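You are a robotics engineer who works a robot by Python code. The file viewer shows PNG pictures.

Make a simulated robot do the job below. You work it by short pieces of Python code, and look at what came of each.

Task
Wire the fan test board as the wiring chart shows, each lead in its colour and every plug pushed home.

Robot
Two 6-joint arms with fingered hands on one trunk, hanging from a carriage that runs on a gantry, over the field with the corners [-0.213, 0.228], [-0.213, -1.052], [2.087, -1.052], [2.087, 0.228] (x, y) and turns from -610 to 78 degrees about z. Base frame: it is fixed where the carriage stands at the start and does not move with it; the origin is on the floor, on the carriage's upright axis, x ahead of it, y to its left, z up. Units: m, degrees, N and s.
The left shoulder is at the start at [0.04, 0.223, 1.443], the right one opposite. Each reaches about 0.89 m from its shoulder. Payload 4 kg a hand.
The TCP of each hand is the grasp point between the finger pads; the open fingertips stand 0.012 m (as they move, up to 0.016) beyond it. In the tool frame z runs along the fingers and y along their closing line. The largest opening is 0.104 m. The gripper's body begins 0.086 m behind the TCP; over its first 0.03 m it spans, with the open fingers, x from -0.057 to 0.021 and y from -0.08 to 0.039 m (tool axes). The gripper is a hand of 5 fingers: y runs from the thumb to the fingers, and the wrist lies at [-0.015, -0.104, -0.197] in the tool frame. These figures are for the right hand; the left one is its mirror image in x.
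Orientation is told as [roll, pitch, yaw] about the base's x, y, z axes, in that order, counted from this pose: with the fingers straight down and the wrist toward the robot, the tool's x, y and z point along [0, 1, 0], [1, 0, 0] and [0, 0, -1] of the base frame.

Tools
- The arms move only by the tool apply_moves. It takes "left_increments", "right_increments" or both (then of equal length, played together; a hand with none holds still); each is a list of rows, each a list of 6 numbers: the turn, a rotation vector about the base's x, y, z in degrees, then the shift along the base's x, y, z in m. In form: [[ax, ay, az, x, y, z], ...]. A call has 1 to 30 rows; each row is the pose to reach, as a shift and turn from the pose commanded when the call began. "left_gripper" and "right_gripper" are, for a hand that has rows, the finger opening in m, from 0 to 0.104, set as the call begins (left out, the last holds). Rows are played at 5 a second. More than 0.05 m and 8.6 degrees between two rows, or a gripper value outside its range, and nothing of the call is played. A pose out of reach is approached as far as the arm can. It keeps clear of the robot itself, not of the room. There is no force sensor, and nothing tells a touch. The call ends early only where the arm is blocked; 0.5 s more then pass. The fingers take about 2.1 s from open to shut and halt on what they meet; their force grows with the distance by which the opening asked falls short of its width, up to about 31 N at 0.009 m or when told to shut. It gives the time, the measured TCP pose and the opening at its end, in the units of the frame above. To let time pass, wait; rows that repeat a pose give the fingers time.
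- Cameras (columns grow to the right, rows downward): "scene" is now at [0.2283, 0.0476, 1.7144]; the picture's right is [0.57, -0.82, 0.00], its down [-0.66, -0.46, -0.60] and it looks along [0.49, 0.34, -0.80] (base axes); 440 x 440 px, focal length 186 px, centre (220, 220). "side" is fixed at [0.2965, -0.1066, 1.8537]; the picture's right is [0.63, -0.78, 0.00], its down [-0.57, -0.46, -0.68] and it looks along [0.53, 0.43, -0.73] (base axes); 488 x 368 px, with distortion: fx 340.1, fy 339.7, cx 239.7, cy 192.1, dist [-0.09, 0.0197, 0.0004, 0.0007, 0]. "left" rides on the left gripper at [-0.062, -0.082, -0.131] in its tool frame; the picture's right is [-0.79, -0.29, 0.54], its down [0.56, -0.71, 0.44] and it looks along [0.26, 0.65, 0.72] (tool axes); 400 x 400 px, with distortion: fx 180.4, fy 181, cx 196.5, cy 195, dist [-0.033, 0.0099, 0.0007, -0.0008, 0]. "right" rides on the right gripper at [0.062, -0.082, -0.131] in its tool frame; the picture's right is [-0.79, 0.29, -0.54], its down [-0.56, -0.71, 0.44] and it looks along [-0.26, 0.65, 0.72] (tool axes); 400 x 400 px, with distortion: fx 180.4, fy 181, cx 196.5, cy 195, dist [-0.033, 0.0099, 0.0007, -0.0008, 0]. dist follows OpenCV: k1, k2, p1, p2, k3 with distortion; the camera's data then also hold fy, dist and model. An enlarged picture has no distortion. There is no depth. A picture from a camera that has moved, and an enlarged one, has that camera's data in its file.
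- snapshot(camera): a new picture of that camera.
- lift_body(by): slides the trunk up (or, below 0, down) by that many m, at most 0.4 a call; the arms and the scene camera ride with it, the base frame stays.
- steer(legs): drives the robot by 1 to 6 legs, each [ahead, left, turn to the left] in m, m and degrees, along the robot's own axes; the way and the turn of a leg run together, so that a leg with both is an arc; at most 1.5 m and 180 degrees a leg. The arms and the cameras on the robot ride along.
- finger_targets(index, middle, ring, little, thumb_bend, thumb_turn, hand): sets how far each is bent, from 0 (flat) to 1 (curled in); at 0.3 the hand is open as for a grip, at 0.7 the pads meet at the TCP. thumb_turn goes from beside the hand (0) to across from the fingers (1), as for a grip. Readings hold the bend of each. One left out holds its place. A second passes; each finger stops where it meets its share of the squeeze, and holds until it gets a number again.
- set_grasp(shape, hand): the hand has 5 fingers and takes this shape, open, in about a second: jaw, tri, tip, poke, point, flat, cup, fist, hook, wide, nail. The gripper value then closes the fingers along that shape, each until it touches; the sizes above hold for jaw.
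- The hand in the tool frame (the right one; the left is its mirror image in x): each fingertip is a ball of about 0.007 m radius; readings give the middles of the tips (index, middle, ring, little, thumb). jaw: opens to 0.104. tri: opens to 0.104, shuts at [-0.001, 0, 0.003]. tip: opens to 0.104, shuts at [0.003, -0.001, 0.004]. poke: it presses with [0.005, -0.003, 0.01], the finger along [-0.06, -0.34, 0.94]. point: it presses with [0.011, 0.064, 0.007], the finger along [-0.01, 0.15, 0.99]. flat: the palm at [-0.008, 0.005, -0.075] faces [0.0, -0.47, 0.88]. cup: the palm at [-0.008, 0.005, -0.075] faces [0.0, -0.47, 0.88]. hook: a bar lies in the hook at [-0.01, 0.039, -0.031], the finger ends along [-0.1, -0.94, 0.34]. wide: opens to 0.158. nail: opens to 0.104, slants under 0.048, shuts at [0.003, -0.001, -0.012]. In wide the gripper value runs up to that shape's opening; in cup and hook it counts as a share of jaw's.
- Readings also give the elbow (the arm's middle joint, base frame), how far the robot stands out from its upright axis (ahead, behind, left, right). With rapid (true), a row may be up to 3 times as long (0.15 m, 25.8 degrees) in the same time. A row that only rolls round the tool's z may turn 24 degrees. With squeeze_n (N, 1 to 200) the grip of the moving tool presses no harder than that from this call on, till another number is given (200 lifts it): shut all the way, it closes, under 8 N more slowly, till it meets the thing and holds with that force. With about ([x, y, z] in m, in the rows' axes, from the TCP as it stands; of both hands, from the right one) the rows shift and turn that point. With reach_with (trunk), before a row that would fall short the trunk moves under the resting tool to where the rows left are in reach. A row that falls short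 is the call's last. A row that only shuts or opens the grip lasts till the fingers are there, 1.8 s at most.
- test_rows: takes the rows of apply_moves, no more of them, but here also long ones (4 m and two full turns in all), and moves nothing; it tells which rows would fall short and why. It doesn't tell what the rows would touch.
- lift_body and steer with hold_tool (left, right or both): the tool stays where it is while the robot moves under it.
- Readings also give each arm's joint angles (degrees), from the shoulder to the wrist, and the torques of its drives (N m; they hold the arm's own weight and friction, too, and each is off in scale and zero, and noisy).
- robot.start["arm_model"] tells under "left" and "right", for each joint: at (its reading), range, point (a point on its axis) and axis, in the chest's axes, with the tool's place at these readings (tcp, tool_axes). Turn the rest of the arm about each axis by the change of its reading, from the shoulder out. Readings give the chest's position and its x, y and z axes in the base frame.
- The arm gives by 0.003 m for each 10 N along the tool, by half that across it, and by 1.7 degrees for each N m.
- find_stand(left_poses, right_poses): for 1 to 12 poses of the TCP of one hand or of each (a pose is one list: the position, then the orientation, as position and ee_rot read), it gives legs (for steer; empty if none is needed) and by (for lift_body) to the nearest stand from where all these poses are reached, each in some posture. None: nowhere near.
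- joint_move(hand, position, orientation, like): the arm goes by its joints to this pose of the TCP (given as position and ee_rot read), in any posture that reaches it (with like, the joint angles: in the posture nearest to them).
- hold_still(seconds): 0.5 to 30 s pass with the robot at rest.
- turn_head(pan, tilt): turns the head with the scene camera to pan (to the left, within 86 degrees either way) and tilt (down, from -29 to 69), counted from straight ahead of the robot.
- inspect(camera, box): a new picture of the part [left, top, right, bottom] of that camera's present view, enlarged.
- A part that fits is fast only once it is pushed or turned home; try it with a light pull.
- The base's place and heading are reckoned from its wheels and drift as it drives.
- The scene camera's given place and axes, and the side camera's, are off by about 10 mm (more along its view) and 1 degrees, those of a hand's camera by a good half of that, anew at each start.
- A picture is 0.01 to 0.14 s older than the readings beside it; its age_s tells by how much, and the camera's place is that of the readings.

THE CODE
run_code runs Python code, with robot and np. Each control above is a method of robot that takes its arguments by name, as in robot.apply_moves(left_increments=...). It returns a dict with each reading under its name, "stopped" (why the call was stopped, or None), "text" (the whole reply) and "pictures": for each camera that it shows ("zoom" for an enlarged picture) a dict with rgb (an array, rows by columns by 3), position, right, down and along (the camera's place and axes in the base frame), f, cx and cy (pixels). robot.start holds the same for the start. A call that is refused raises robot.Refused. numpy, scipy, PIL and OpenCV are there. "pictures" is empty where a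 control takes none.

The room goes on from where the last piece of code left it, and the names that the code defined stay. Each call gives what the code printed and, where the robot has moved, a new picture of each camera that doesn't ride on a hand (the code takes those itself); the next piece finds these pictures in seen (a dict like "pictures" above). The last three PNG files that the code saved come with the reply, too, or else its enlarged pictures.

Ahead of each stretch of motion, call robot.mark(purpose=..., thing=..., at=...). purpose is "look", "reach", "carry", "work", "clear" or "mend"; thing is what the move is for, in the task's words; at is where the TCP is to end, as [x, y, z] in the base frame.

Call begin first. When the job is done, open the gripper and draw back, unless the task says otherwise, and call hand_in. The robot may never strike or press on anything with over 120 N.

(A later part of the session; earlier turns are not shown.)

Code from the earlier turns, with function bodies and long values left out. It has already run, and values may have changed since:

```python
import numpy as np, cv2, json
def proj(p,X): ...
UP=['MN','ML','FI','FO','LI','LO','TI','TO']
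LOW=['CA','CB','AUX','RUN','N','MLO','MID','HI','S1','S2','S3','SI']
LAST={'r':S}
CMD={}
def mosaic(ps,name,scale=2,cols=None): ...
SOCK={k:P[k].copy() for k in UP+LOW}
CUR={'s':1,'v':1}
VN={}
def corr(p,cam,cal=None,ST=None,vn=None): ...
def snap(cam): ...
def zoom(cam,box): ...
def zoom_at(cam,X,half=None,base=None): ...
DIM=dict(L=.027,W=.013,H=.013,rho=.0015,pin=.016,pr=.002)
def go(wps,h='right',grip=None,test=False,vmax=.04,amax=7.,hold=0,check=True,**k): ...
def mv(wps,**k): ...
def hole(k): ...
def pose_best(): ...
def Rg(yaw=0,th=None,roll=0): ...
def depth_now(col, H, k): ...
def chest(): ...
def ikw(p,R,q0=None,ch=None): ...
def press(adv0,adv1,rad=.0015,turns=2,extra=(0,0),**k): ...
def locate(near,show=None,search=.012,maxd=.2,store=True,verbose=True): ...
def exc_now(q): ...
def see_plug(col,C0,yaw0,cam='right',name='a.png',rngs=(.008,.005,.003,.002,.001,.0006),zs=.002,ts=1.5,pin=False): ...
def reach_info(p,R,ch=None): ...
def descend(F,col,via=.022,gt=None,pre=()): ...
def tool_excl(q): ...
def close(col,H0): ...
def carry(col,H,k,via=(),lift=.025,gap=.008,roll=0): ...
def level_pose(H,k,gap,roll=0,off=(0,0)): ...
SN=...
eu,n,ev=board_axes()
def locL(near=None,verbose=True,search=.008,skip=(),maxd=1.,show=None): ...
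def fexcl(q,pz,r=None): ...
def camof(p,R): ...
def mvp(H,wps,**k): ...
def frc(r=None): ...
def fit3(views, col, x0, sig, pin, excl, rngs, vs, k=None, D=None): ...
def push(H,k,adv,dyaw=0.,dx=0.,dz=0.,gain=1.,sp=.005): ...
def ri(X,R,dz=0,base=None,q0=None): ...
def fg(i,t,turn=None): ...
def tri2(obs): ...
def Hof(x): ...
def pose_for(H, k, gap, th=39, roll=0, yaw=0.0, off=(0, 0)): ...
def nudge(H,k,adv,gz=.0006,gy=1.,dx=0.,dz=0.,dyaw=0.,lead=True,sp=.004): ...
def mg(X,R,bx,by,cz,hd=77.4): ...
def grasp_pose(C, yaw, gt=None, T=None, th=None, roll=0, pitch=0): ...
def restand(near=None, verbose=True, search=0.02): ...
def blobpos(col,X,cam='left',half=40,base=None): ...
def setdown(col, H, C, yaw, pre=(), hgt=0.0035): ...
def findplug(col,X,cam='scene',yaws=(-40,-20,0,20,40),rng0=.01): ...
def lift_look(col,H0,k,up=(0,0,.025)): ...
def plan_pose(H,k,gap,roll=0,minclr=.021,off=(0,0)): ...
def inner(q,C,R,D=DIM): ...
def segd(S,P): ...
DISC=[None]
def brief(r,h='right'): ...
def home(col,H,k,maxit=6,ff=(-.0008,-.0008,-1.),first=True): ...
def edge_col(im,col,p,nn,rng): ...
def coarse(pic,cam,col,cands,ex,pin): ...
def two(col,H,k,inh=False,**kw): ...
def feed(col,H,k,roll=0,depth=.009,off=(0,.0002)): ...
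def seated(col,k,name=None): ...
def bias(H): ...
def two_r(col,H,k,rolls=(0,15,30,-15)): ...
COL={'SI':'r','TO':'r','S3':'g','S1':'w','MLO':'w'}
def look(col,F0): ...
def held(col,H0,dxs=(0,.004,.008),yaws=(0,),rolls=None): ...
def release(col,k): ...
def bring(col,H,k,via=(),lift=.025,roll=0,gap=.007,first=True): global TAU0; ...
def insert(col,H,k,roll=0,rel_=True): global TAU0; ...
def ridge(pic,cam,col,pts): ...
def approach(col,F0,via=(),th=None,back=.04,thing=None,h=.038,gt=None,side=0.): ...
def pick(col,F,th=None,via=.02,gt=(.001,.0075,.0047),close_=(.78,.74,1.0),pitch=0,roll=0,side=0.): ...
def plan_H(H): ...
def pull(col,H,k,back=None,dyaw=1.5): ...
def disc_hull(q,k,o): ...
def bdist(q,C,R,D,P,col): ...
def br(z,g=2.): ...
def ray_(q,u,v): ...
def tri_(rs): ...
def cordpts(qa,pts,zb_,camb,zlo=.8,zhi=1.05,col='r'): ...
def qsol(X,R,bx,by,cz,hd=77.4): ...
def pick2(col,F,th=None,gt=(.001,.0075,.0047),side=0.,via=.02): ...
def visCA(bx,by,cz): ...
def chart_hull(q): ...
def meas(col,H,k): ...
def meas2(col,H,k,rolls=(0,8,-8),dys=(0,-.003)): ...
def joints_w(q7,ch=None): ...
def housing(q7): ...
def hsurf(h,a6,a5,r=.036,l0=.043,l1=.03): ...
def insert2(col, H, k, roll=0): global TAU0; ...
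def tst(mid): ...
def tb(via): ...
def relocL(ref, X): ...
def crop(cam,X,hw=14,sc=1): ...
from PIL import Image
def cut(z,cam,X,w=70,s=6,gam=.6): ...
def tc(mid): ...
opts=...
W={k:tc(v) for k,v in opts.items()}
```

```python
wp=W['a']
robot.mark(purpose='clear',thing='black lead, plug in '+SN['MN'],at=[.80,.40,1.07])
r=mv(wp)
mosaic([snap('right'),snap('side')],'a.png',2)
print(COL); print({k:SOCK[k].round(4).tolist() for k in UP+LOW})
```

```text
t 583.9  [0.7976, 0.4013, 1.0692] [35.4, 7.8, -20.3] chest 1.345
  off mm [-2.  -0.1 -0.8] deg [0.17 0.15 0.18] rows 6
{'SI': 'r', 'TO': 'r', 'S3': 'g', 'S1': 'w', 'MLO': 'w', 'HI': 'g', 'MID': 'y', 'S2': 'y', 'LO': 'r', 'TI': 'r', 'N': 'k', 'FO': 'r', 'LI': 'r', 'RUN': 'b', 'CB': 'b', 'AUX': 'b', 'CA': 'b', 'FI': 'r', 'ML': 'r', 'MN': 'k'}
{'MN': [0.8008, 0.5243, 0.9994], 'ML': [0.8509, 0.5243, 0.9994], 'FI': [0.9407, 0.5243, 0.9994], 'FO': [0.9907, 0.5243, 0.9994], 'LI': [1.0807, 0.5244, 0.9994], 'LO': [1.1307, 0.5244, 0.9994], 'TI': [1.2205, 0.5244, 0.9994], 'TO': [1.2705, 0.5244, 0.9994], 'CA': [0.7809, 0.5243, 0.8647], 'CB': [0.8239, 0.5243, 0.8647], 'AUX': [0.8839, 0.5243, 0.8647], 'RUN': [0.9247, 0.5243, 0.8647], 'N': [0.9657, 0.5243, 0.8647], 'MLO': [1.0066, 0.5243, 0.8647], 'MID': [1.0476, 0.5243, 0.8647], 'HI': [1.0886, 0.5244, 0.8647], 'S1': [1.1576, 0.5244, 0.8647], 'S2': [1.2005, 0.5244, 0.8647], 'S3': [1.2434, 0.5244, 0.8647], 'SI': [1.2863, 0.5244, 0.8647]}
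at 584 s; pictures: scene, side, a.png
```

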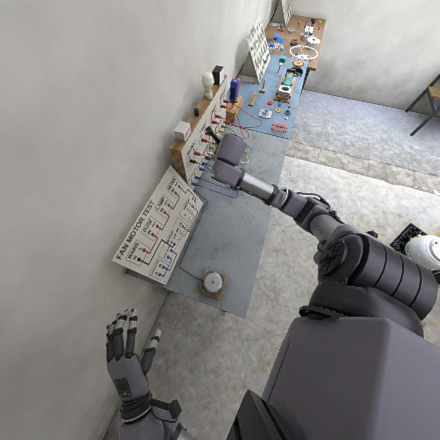

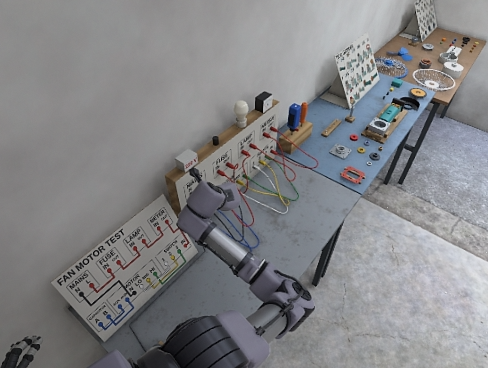

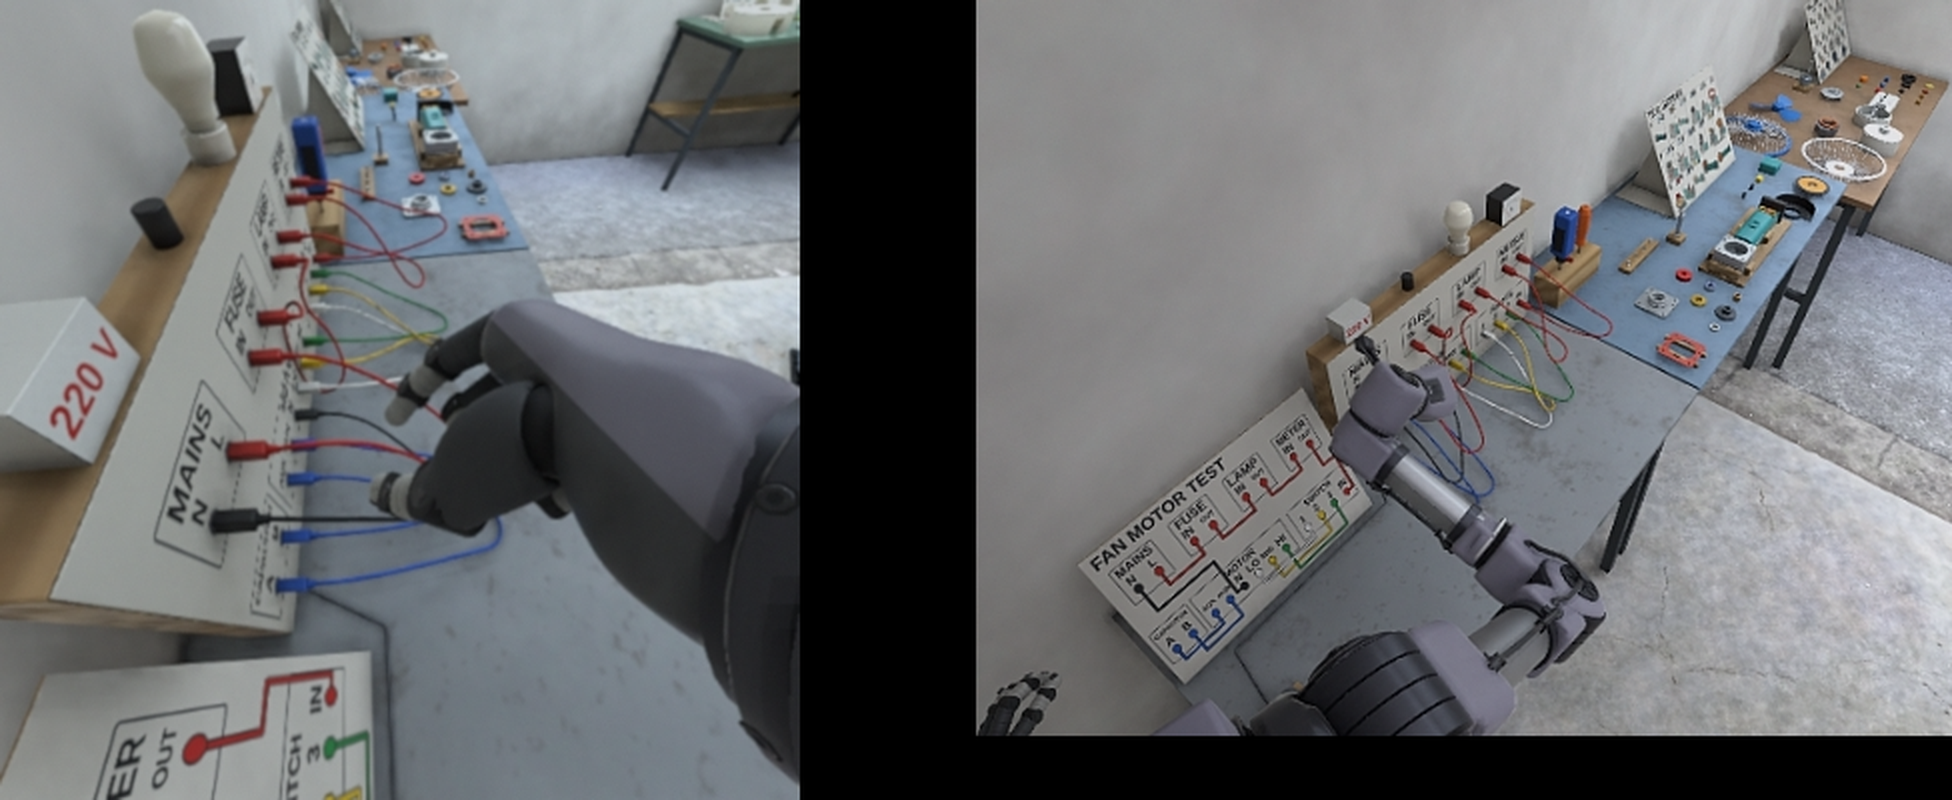

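```python
def tiles(cam,keys,size=380,mm=34):
    out=[];base=snap(cam)
    for k in keys:
        X=SOCK[k]-n*.012;z=zoom_at(cam,X,base=base);c=corr(z,cam);u,v=proj(c,X)[0]
        s=np.linalg.norm(proj(c,X+n*.01)[0]-proj(c,X)[0])/10;w=max(s*mm/1.0,18)
        M=np.array([[size/(2*w),0,size/2-u*size/(2*w)],[0,size/(2*w),size/2-v*size/(2*w)]])
        a=cv2.warpAffine(z['rgb'],M,(size,size),flags=cv2.INTER_CUBIC);a=(255*(a/255.)**.8).astype(np.uint8).copy()
        cv2.putText(a,k,(5,22),0,.8,(255,255,0),2);out.append(a)
    return out
def sheet(T,name,nc=5):
    while len(T)%nc: T=T+[np.zeros_like(T[0])]
    Image.fromarray(np.vstack([np.hstack(T[i:i+nc]) for i in range(0,len(T),nc)])).save(name)
sheet(tiles('right',UP+LOW,mm=26),'a.png')
sheet(tiles('left',UP+LOW,mm=26),'b.png')
```

```text
at 584 s; pictures: a.png, b.png
```

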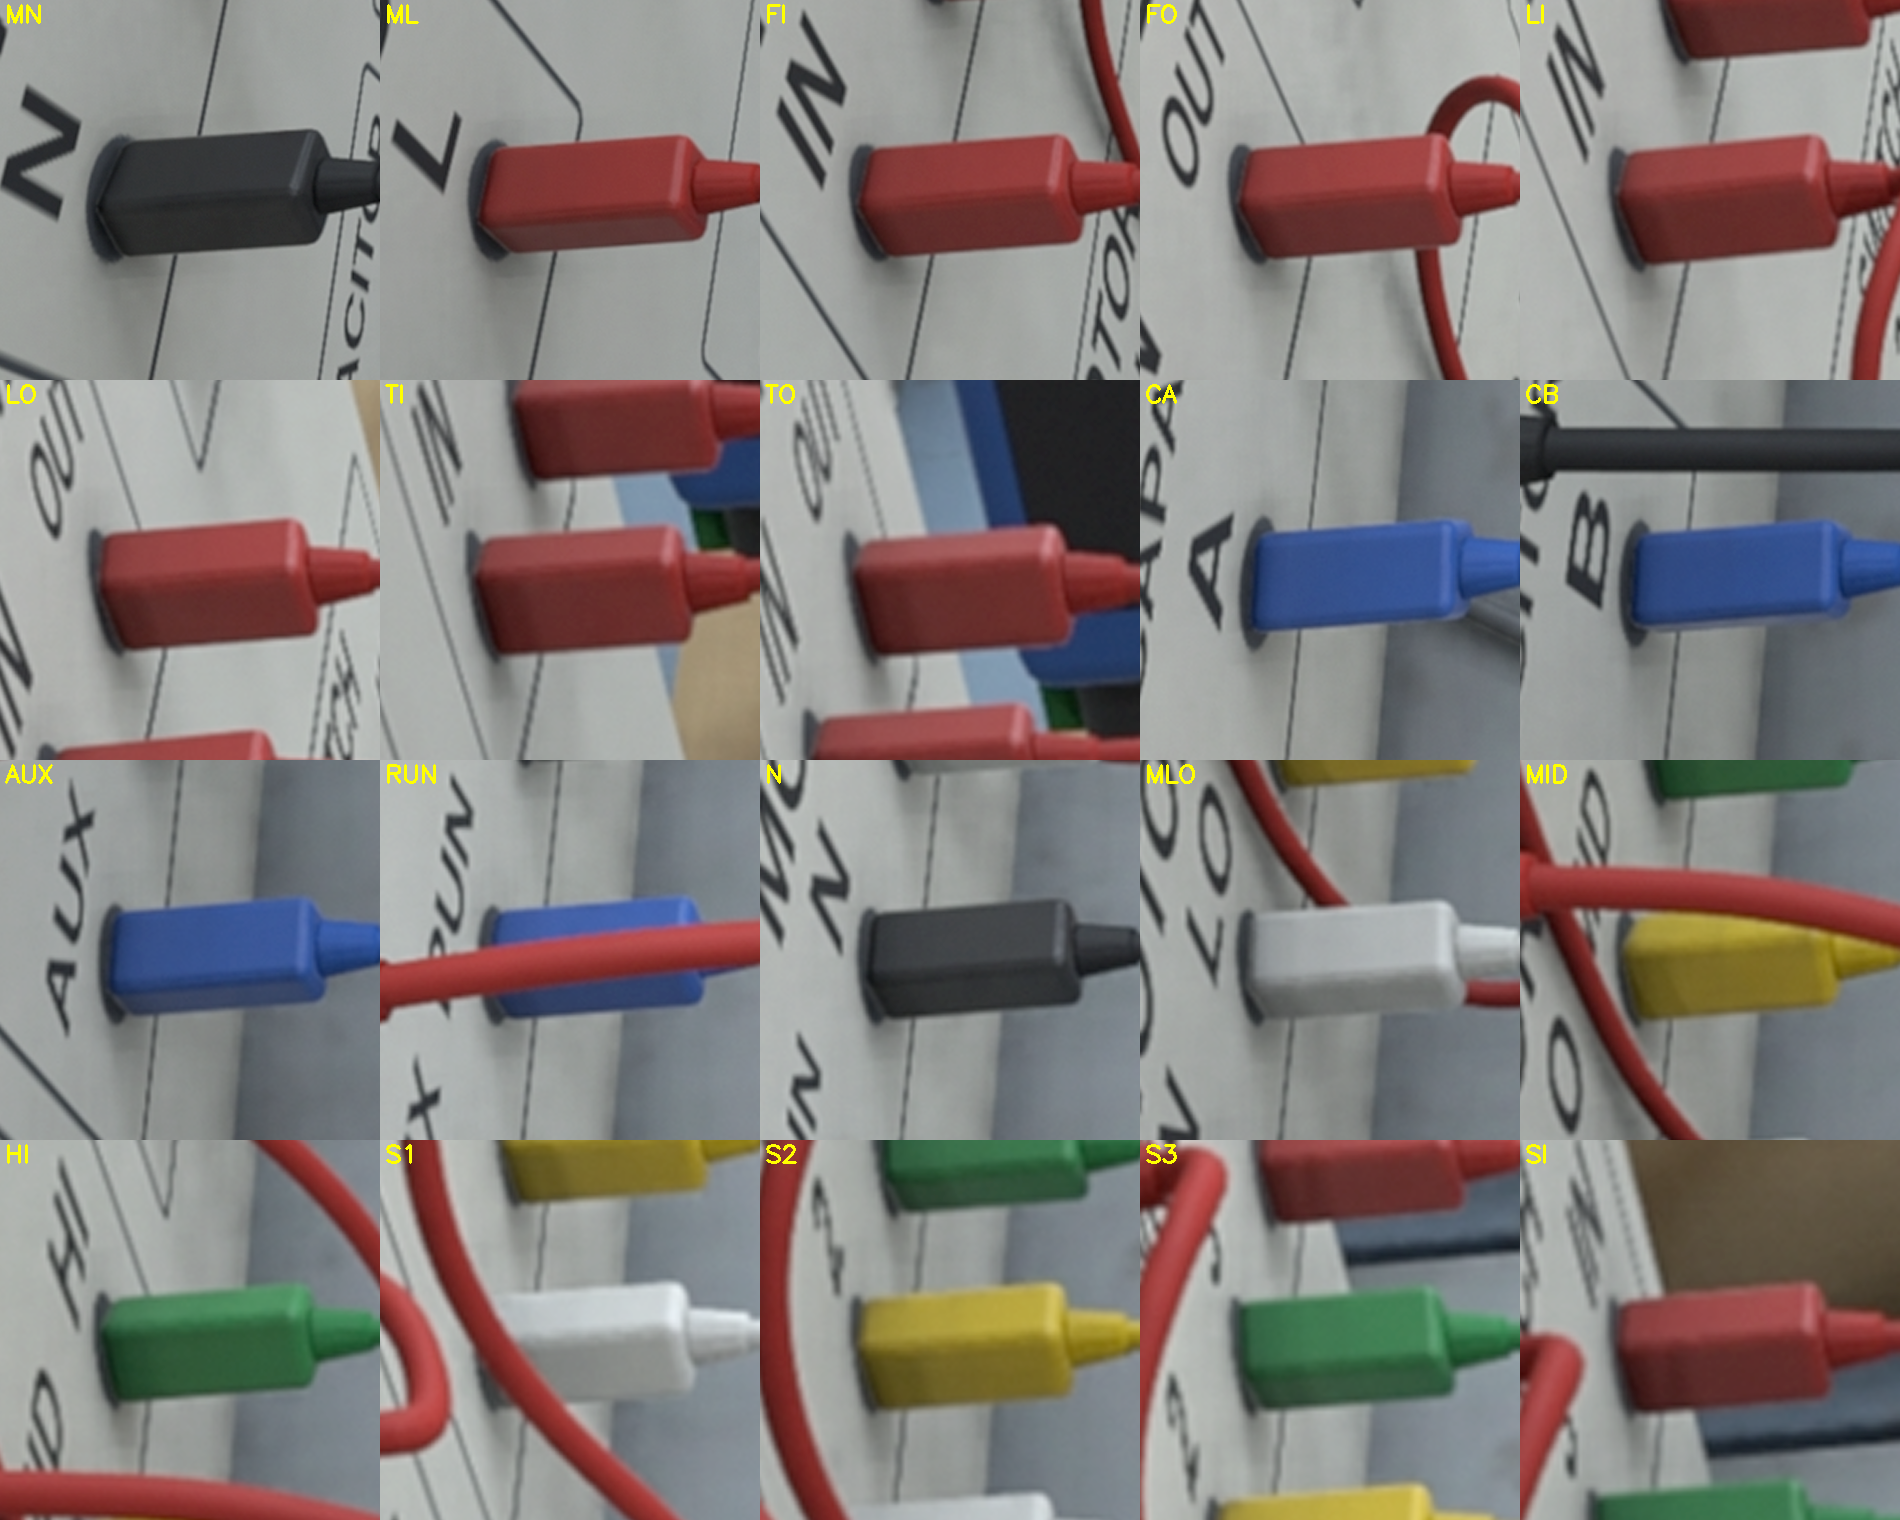

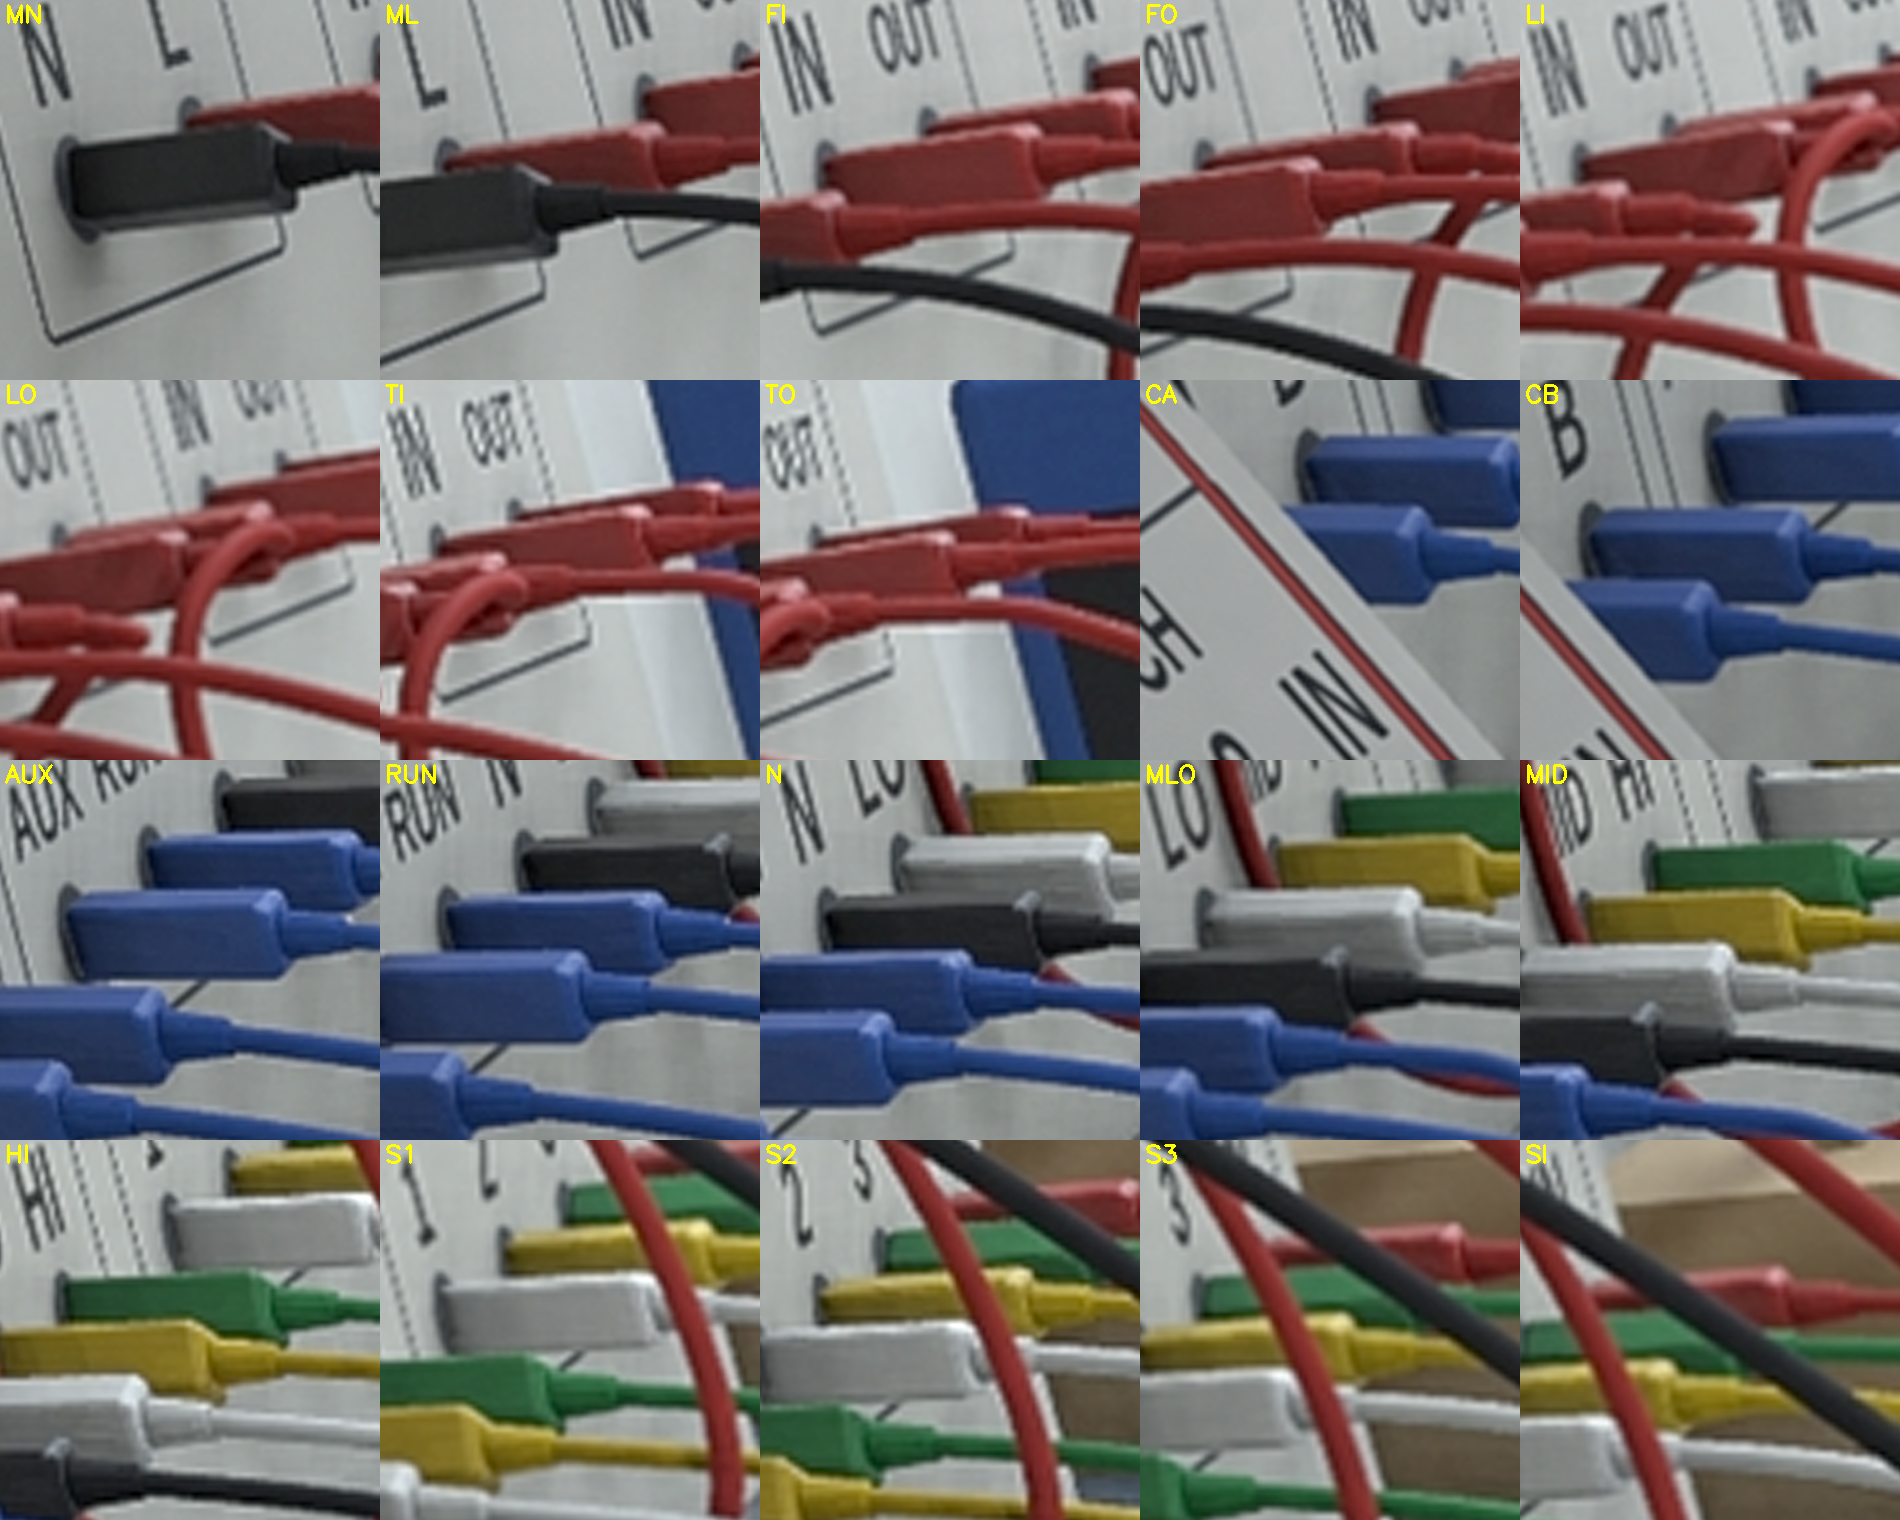

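```python
base=snap('right')
for k in UP+LOW:
    col=COL[k];C=hole(k)-n*(DIM['L']/2+.0003);z=zoom_at('right',C,base=base);best=None;DISC[0]=k
    for ro in(0,-22,22,45):
        F=fit3([(z,'right')],col,np.r_[C,0,0,ro],(.003,.004,.003,1.5,3,30),False,None,(.002,.0015,.001,.0006),[.002],k)
        if best is None or F['score']>best['score']: best=F
    F=best;DISC[0]=None;gap=-(F['C']+F['R'][:,1]*DIM['L']/2-hole(k))@n;print(k,col,'gap %.2f'%(gap*1000),F['x'][3:].round(0),F['rr'],(F['off'][0]*1000).round(1))
r=LAST['r'];print({k:v for k,v in r.items() if 'open' in k or 'grip' in k or 'shape' in k or 'bend' in k})
za=zoom('side',[195,110,345,260]);zb=zoom('side',[45,185,200,345])
mosaic([za,zb],'a.png',2)
mosaic([zoom('right',[100,70,300,320]),zoom('left',[280,170,400,280])],'b.png',2.2)
```

```text
MN k gap -2.42 [ 1.  6. 27.] [(113, 0, 0.04)] [-0.3  0.3  2.6]
ML r gap 0.03 [-0.  1. -3.] [(122, 0, 0.02)] [-0.4  0.8  2. ]
FI r gap 0.10 [ 1.  1. -1.] [(122, 0, 0.05)] [-2.2 -0.4  3.7]
FO r gap 0.25 [ 0.  0. 86.] [(120, 0, 0.07)] [-2.  -0.3  3.5]
LI r gap 0.30 [ 0. -1. 96.] [(121, 0, 0.01)] [-0.7 -0.1  2.5]
LO r gap 0.31 [ 0.  0. -1.] [(122, 0, 0.02)] [-0.6 -0.3  2.7]
TI r gap 0.29 [-0.  0.  5.] [(121, 0, 0.02)] [ 0.2 -0.5  2.7]
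TO r gap 0.46 [-0.  1.  6.] [(121, 0, 0.06)] [ 0.9 -0.6  2.7]
CA b gap 4.14 [-0.  1. -8.] [(101, 0, 0.03)] [ 0.5 -2.2  2. ]
CB b gap 3.36 [-0.  1. -9.] [(119, 0, 0.07)] [ 0.9 -0.7  0.5]
AUX b gap 0.29 [ 0.  0. -3.] [(120, 0, 0.02)] [0.4 1.4 2.3]
RUN b gap 0.29 [-0. -1. -0.] [(110, 0, 0.04)] [1.  1.6 1.2]
N k gap -1.52 [ 1.  2. -4.] [(115, 0, 0.06)] [1.  1.3 1.4]
MLO w gap -0.40 [ 1.  3. -5.] [(116, 0, 0.12)] [ 0.7 -0.2  1.5]
MID y gap 0.33 [ 0.  0. 32.] [(101, 0, 0.08)] [0.7 0.8 2.1]
HI g gap 0.45 [ 0. -0. 29.] [(118, 0, 0.06)] [0.5 0.5 2.6]
S1 w gap -0.47 [0. 0. 7.] [(107, 0, 0.11)] [2.4 0.6 1. ]
S2 y gap 0.34 [-0.  0.  6.] [(119, 0, 0.06)] [ 0.3 -0.2  3.1]
S3 g gap 0.59 [ 0.  0. 60.] [(113, 0, 0.11)] [ 0.8 -0.3  3.1]
SI r gap 0.41 [-0. -0.  2.] [(109, 0, 0.04)] [ 1.  -0.4  2.7]
{'left_gripper_width': 0.1036, 'left_shape': 'jaw', 'left_bend': [0.3, 0.3, 0.3, 0.3, 0.3, 0.98], 'right_gripper_width': 0.0278, 'right_shape': 'fingers', 'right_bend': [0.53, 1.0, 1.0, 1.0, 0.67, 1.0]}
at 584 s; pictures: a.png, b.png
```

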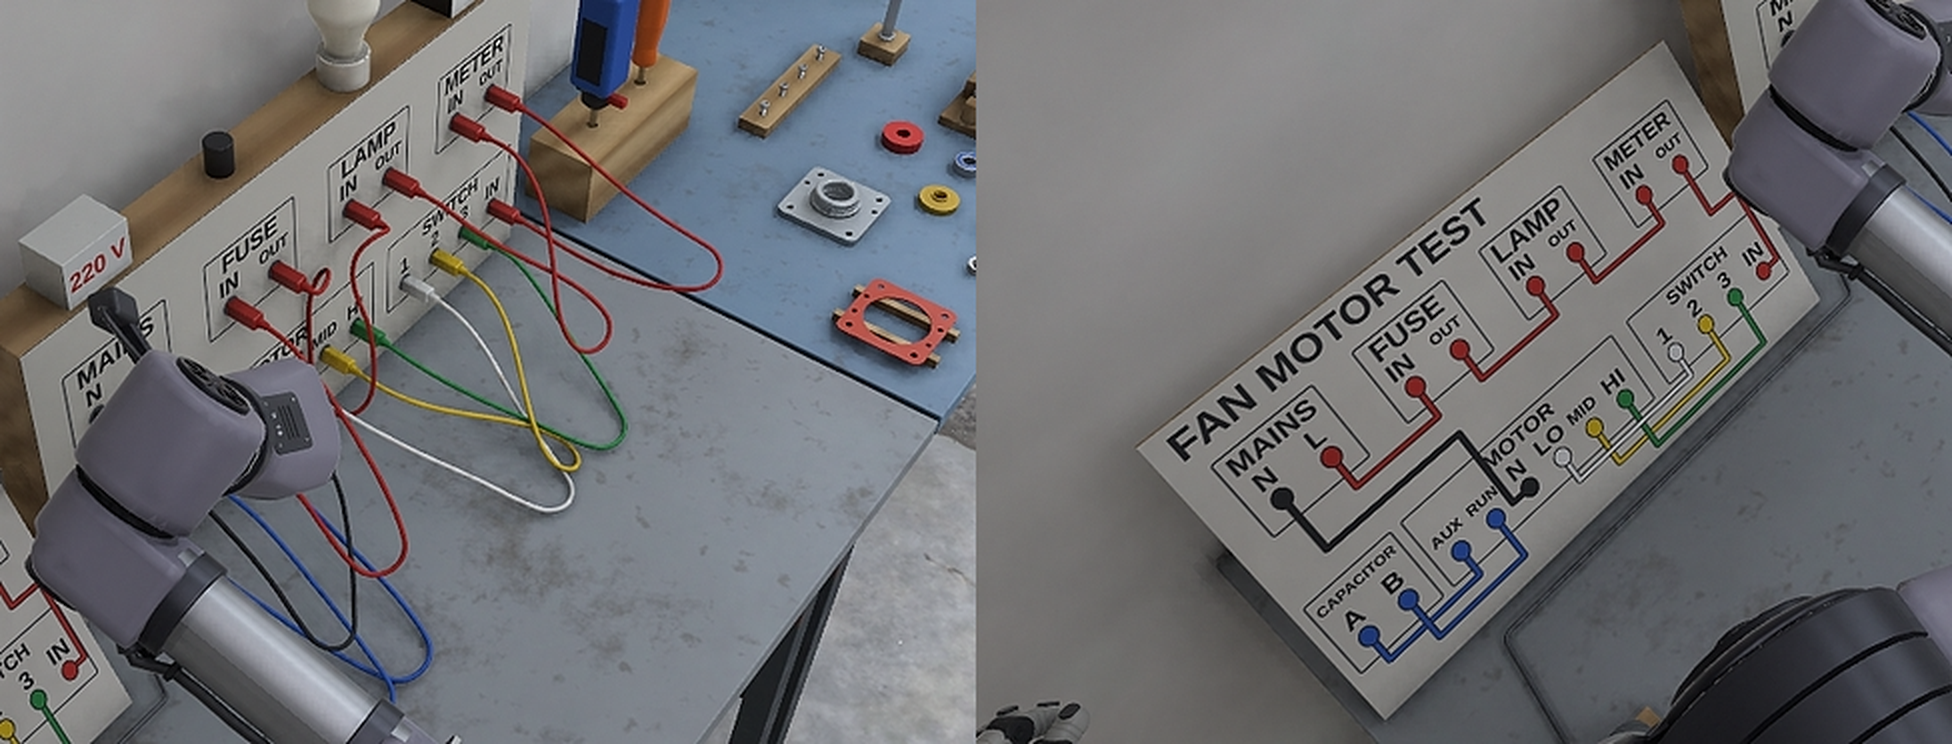

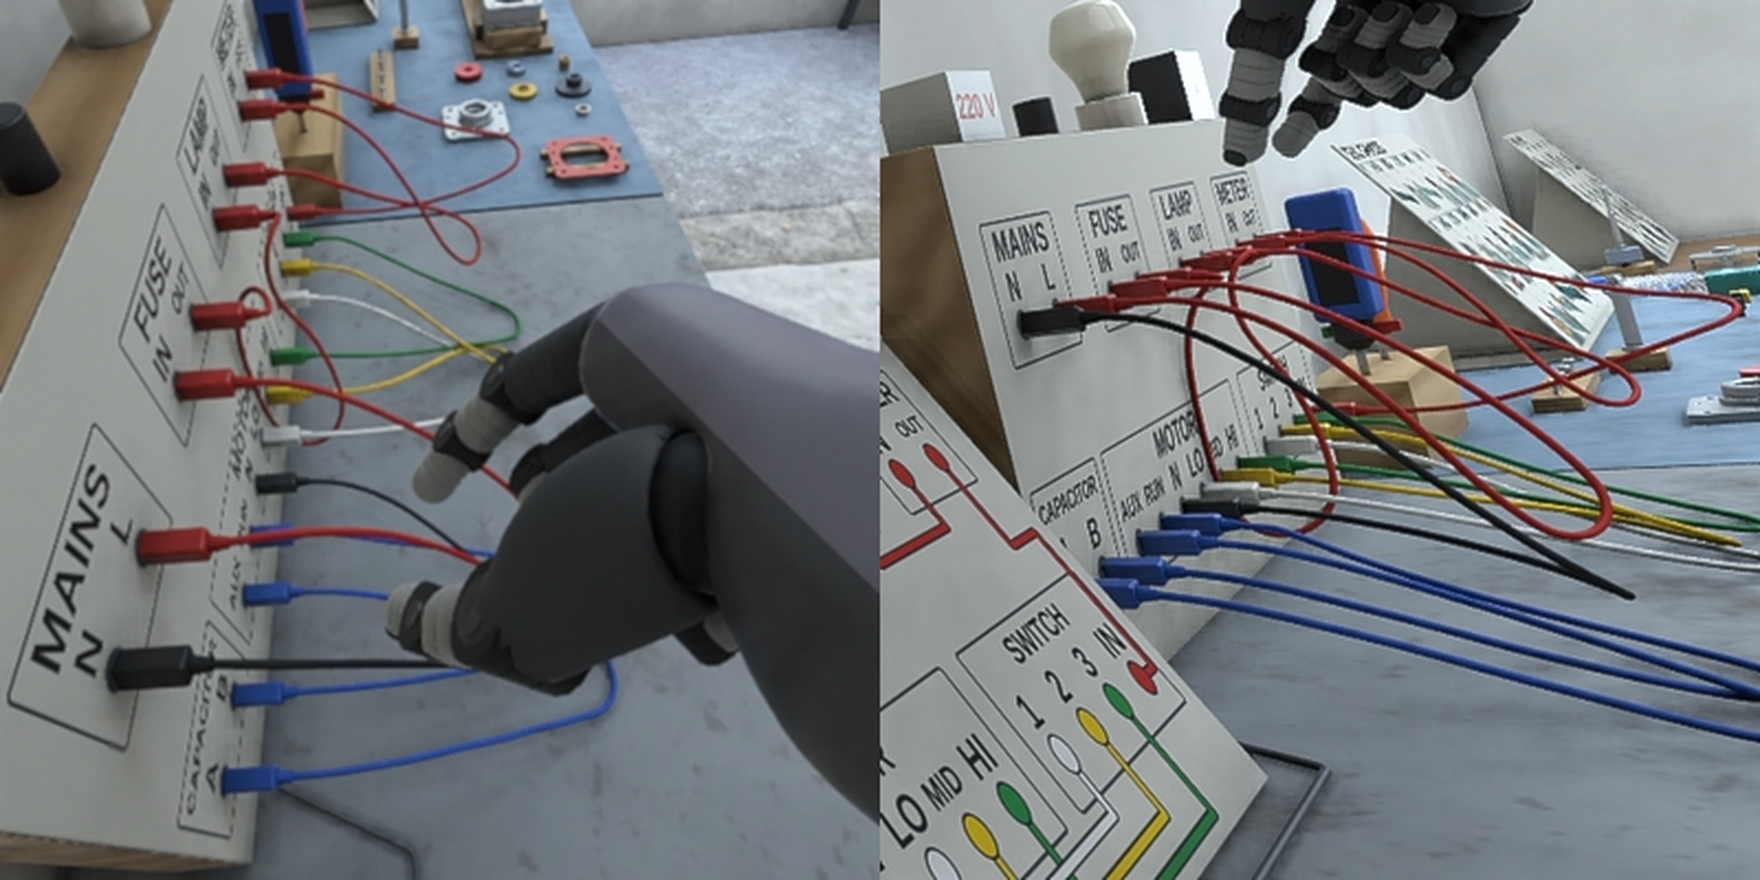

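```python
V=[];base=snap('right')
key=('right',CUR['v']);old=VN.get(key,np.zeros(6)).copy()
def fitk(k,sig,rng,disc=True):
    col=COL[k];C=hole(k)-n*(DIM['L']/2+.0003);z=zoom_at('right',C,base=base);best=None;DISC[0]=k
    for ro in(0,-15,25):
        F=fit3([(z,'right')],col,np.r_[C,0,0,ro],(.0003,.004,.0003,1.,1.,30),False,None,rng,[sig],k if disc else None)
        if best is None or F['score']>best['score']: best=F
    DISC[0]=None;F=best;F['gap']=-(F['C']+F['R'][:,1]*DIM['L']/2-hole(k))@n;return F
# plug bodies only, camera held fixed: the depth of each plug against its neighbours
for k in ['MN','ML','FI','CA','CB','AUX','RUN','N','MLO','HI']:
    F=fitk(k,.002,(.001,.0008,.0006),True);print(k,'gap %.2f'%(F['gap']*1000),F['rr'],(F['off'][0]*1000).round(1));V.append(F['vis'][0])
mosaic([V[i] for i in (0,3,4,5,7,1)],'a.png',1.3,3)
T=tiles('right',['CA','CB','AUX'],size=640,mm=20);sheet(T,'b.png',3)
```

```text
MN gap -1.93 [(113, 0, 0.04)] [-0.5 -0.4  3.3]
ML gap 0.13 [(122, 0, 0.02)] [-0.3  0.9  2. ]
FI gap 0.12 [(121, 0, 0.04)] [-2.  -0.3  3.6]
CA gap -0.24 [(103, 0, 0.09)] [0.6 0.7 1.5]
CB gap 1.10 [(73, 0, 0.07)] [ 0.  -1.   1.2]
AUX gap 0.21 [(120, 0, 0.03)] [0.4 1.3 2.3]
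RUN gap 1.32 [(110, 0, 0.04)] [0.9 0.4 1.3]
N gap -1.41 [(110, 0, 0.08)] [0.6 1.2 1.8]
MLO gap -0.70 [(84, 0, 0.11)] [0.4 0.2 1.8]
HI gap 0.40 [(120, 0, 0.04)] [0.2 0.5 2.5]
at 584 s; pictures: a.png, b.png
```

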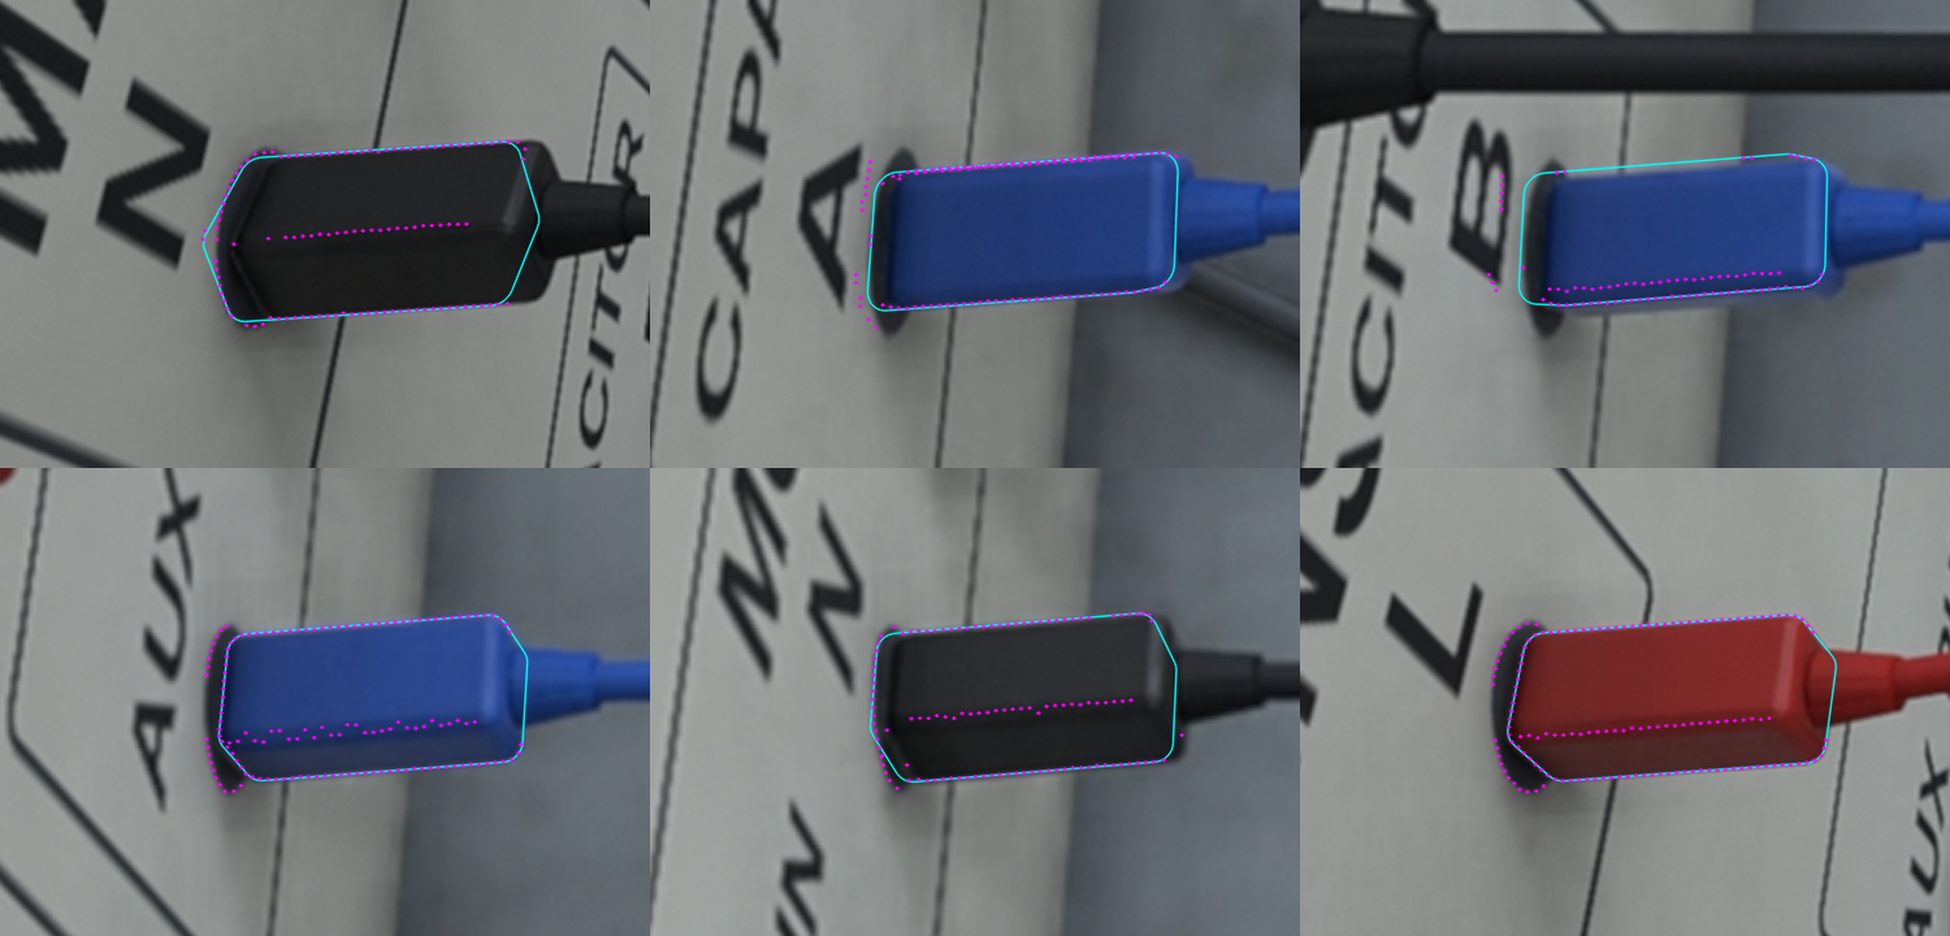

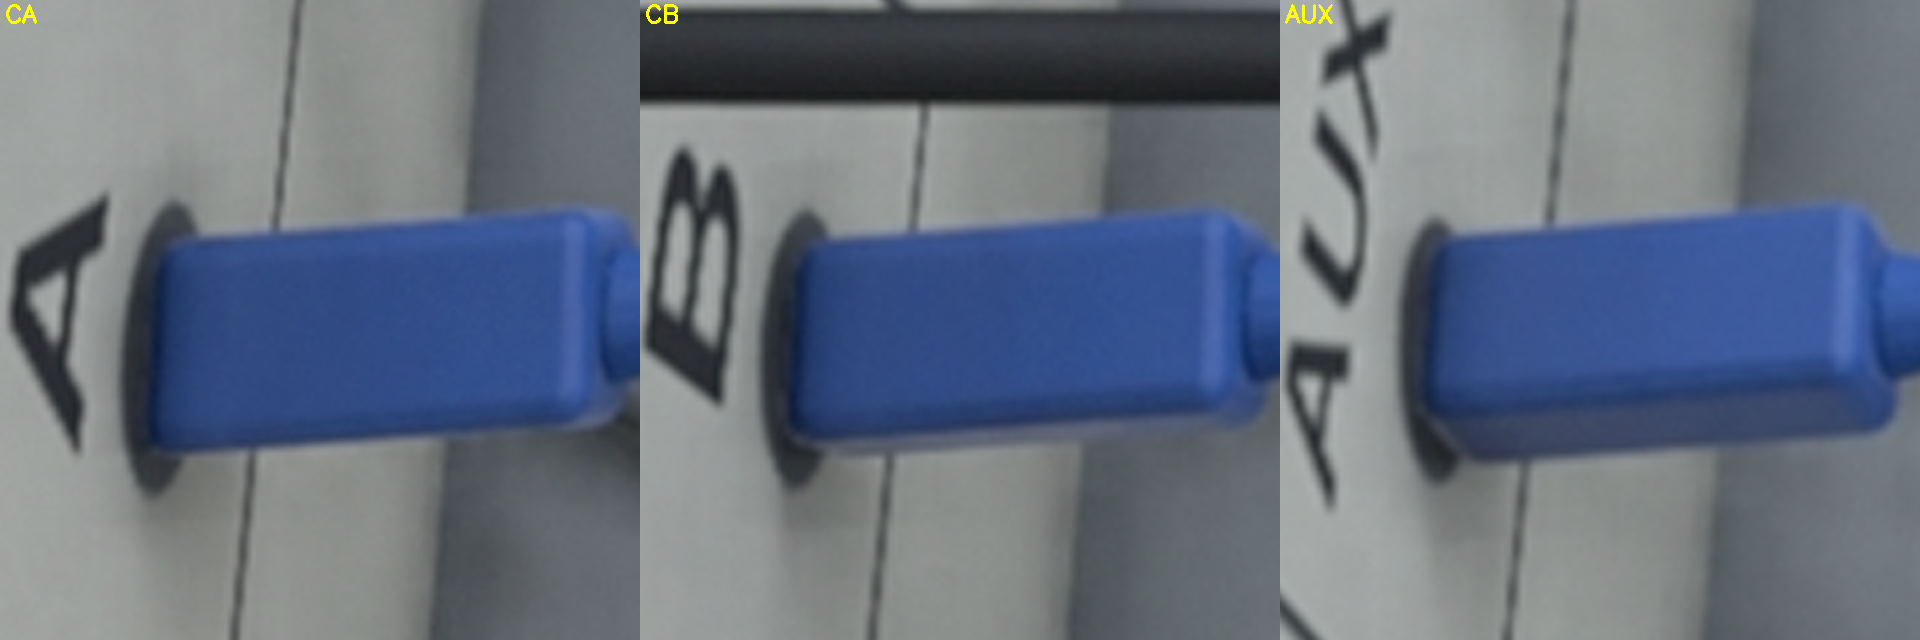

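```python
FA=fitk('AUX',.002,(.002,.0015,.001,.0006));c=corr(base,'right');B=np.array([c['right'],c['down'],c['along']]).T
VN[key]=old+np.r_[0,0,0,B.T@FA['off'][0]]
V=[]
for k in ['CA','CB','AUX','RUN']:
    F=fitk(k,.0005,(.0008,.0006,.0006));print(k,'gap %.2f'%(F['gap']*1000),F['x'][3:].round(1),F['rr'],(F['off'][0]*1000).round(1));V.append(F['vis'][0])
VN[key]=old
mosaic(V,'a.png',1.6,2)
```

```text
CA gap 0.33 [-0.2  0.  -7.2] [(120, 0, 0.06)] [0.3 0.3 0.2]
CB gap 0.53 [-0.2  0.  -7.1] [(94, 0, 0.04)] [0.2 0.2 0.1]
AUX gap 0.29 [-0.1 -0.1 -3.3] [(120, 0, 0.01)] [-0.  -0.   0.1]
RUN gap 0.30 [ 0.  -0.2 -0.3] [(110, 0, 0.06)] [-0.  -0.1 -0.1]
at 584 s; pictures: a.png
```

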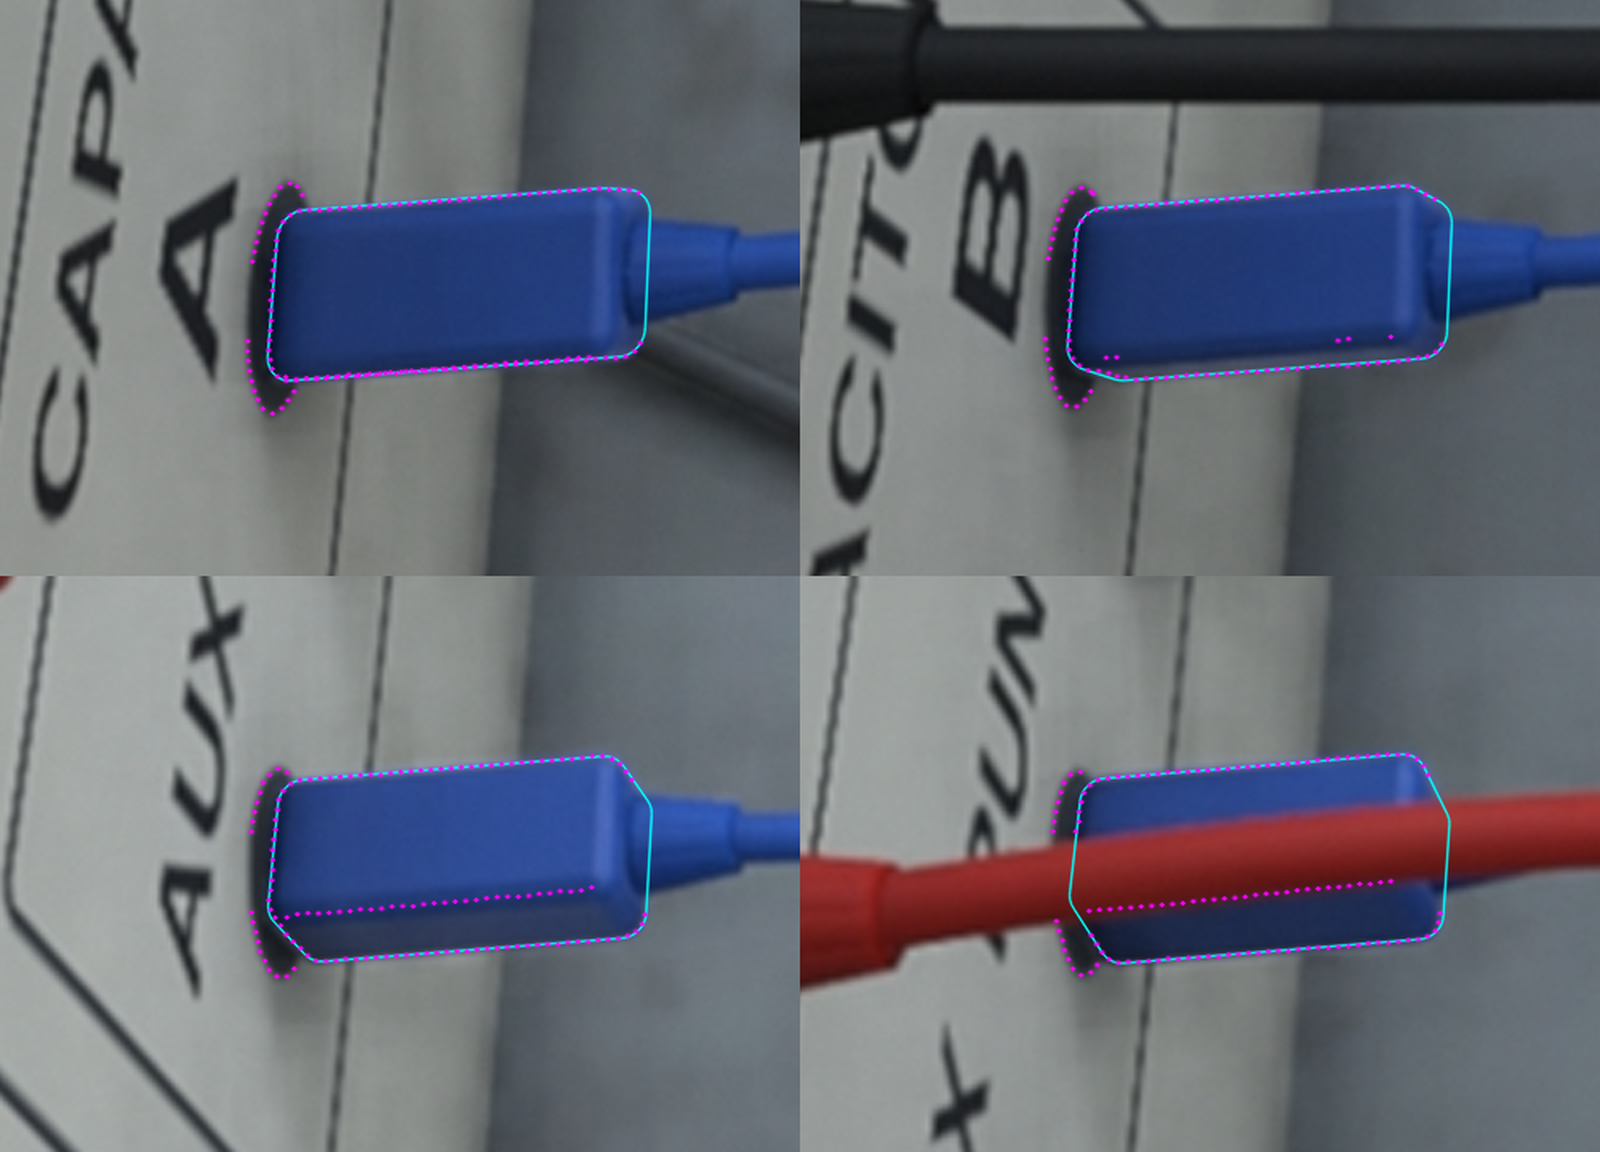

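```python
sel=None
for tgt,Rt in (([.83,.36,1.07],Rg(-10,20)),([.83,.37,1.07],Rg(-10,20)),([.82,.38,1.075],Rg(-10,24)),([.81,.39,1.075],Rg(-10,30))):
    CMD['right']=pose_best();t=go([(np.array(tgt),Rt,.015)],test=True);print(tgt,t[0][:60],t[1])
    if 'fall short' not in t[0]: sel=(np.array(tgt),Rt,.015);break
if sel is not None:
    robot.mark(purpose='clear',thing='fan test board',at=sel[0].tolist())
    r=mv([sel],grip=.104)
    print({k:v for k,v in r.items() if 'right' in k and ('grip' in k or 'shape' in k or 'bend' in k or 'tips' in k)})
mosaic([zoom('left',[280,160,400,280]),zoom('side',[150,100,345,280]),snap('right')],'a.png',1.3)
```

```text
[0.83, 0.36, 1.07] every row is in reach
right fingertips at the last pose, as  6
t 585.4  [0.8298, 0.3607, 1.0698] [19.2, 4.2, -22.2] chest 1.345
  off mm [ 0.1 -0.8 -0.2] deg [-0.38 -0.07 -0.02] rows 6
{'right_gripper_width': 0.0958, 'right_shape': 'tip', 'right_bend': [0.31, 0.93, 0.95, 0.96, 0.35, 0.98], 'right_fingertips': [[0.0101, 0.056, 0.0037], [-0.0107, -0.0034, -0.047], [-0.0265, -0.008, -0.0549], [-0.0425, -0.011, -0.0622], [-0.0005, -0.0592, 0.0017]]}
at 587 s; pictures: scene, side, a.png
```

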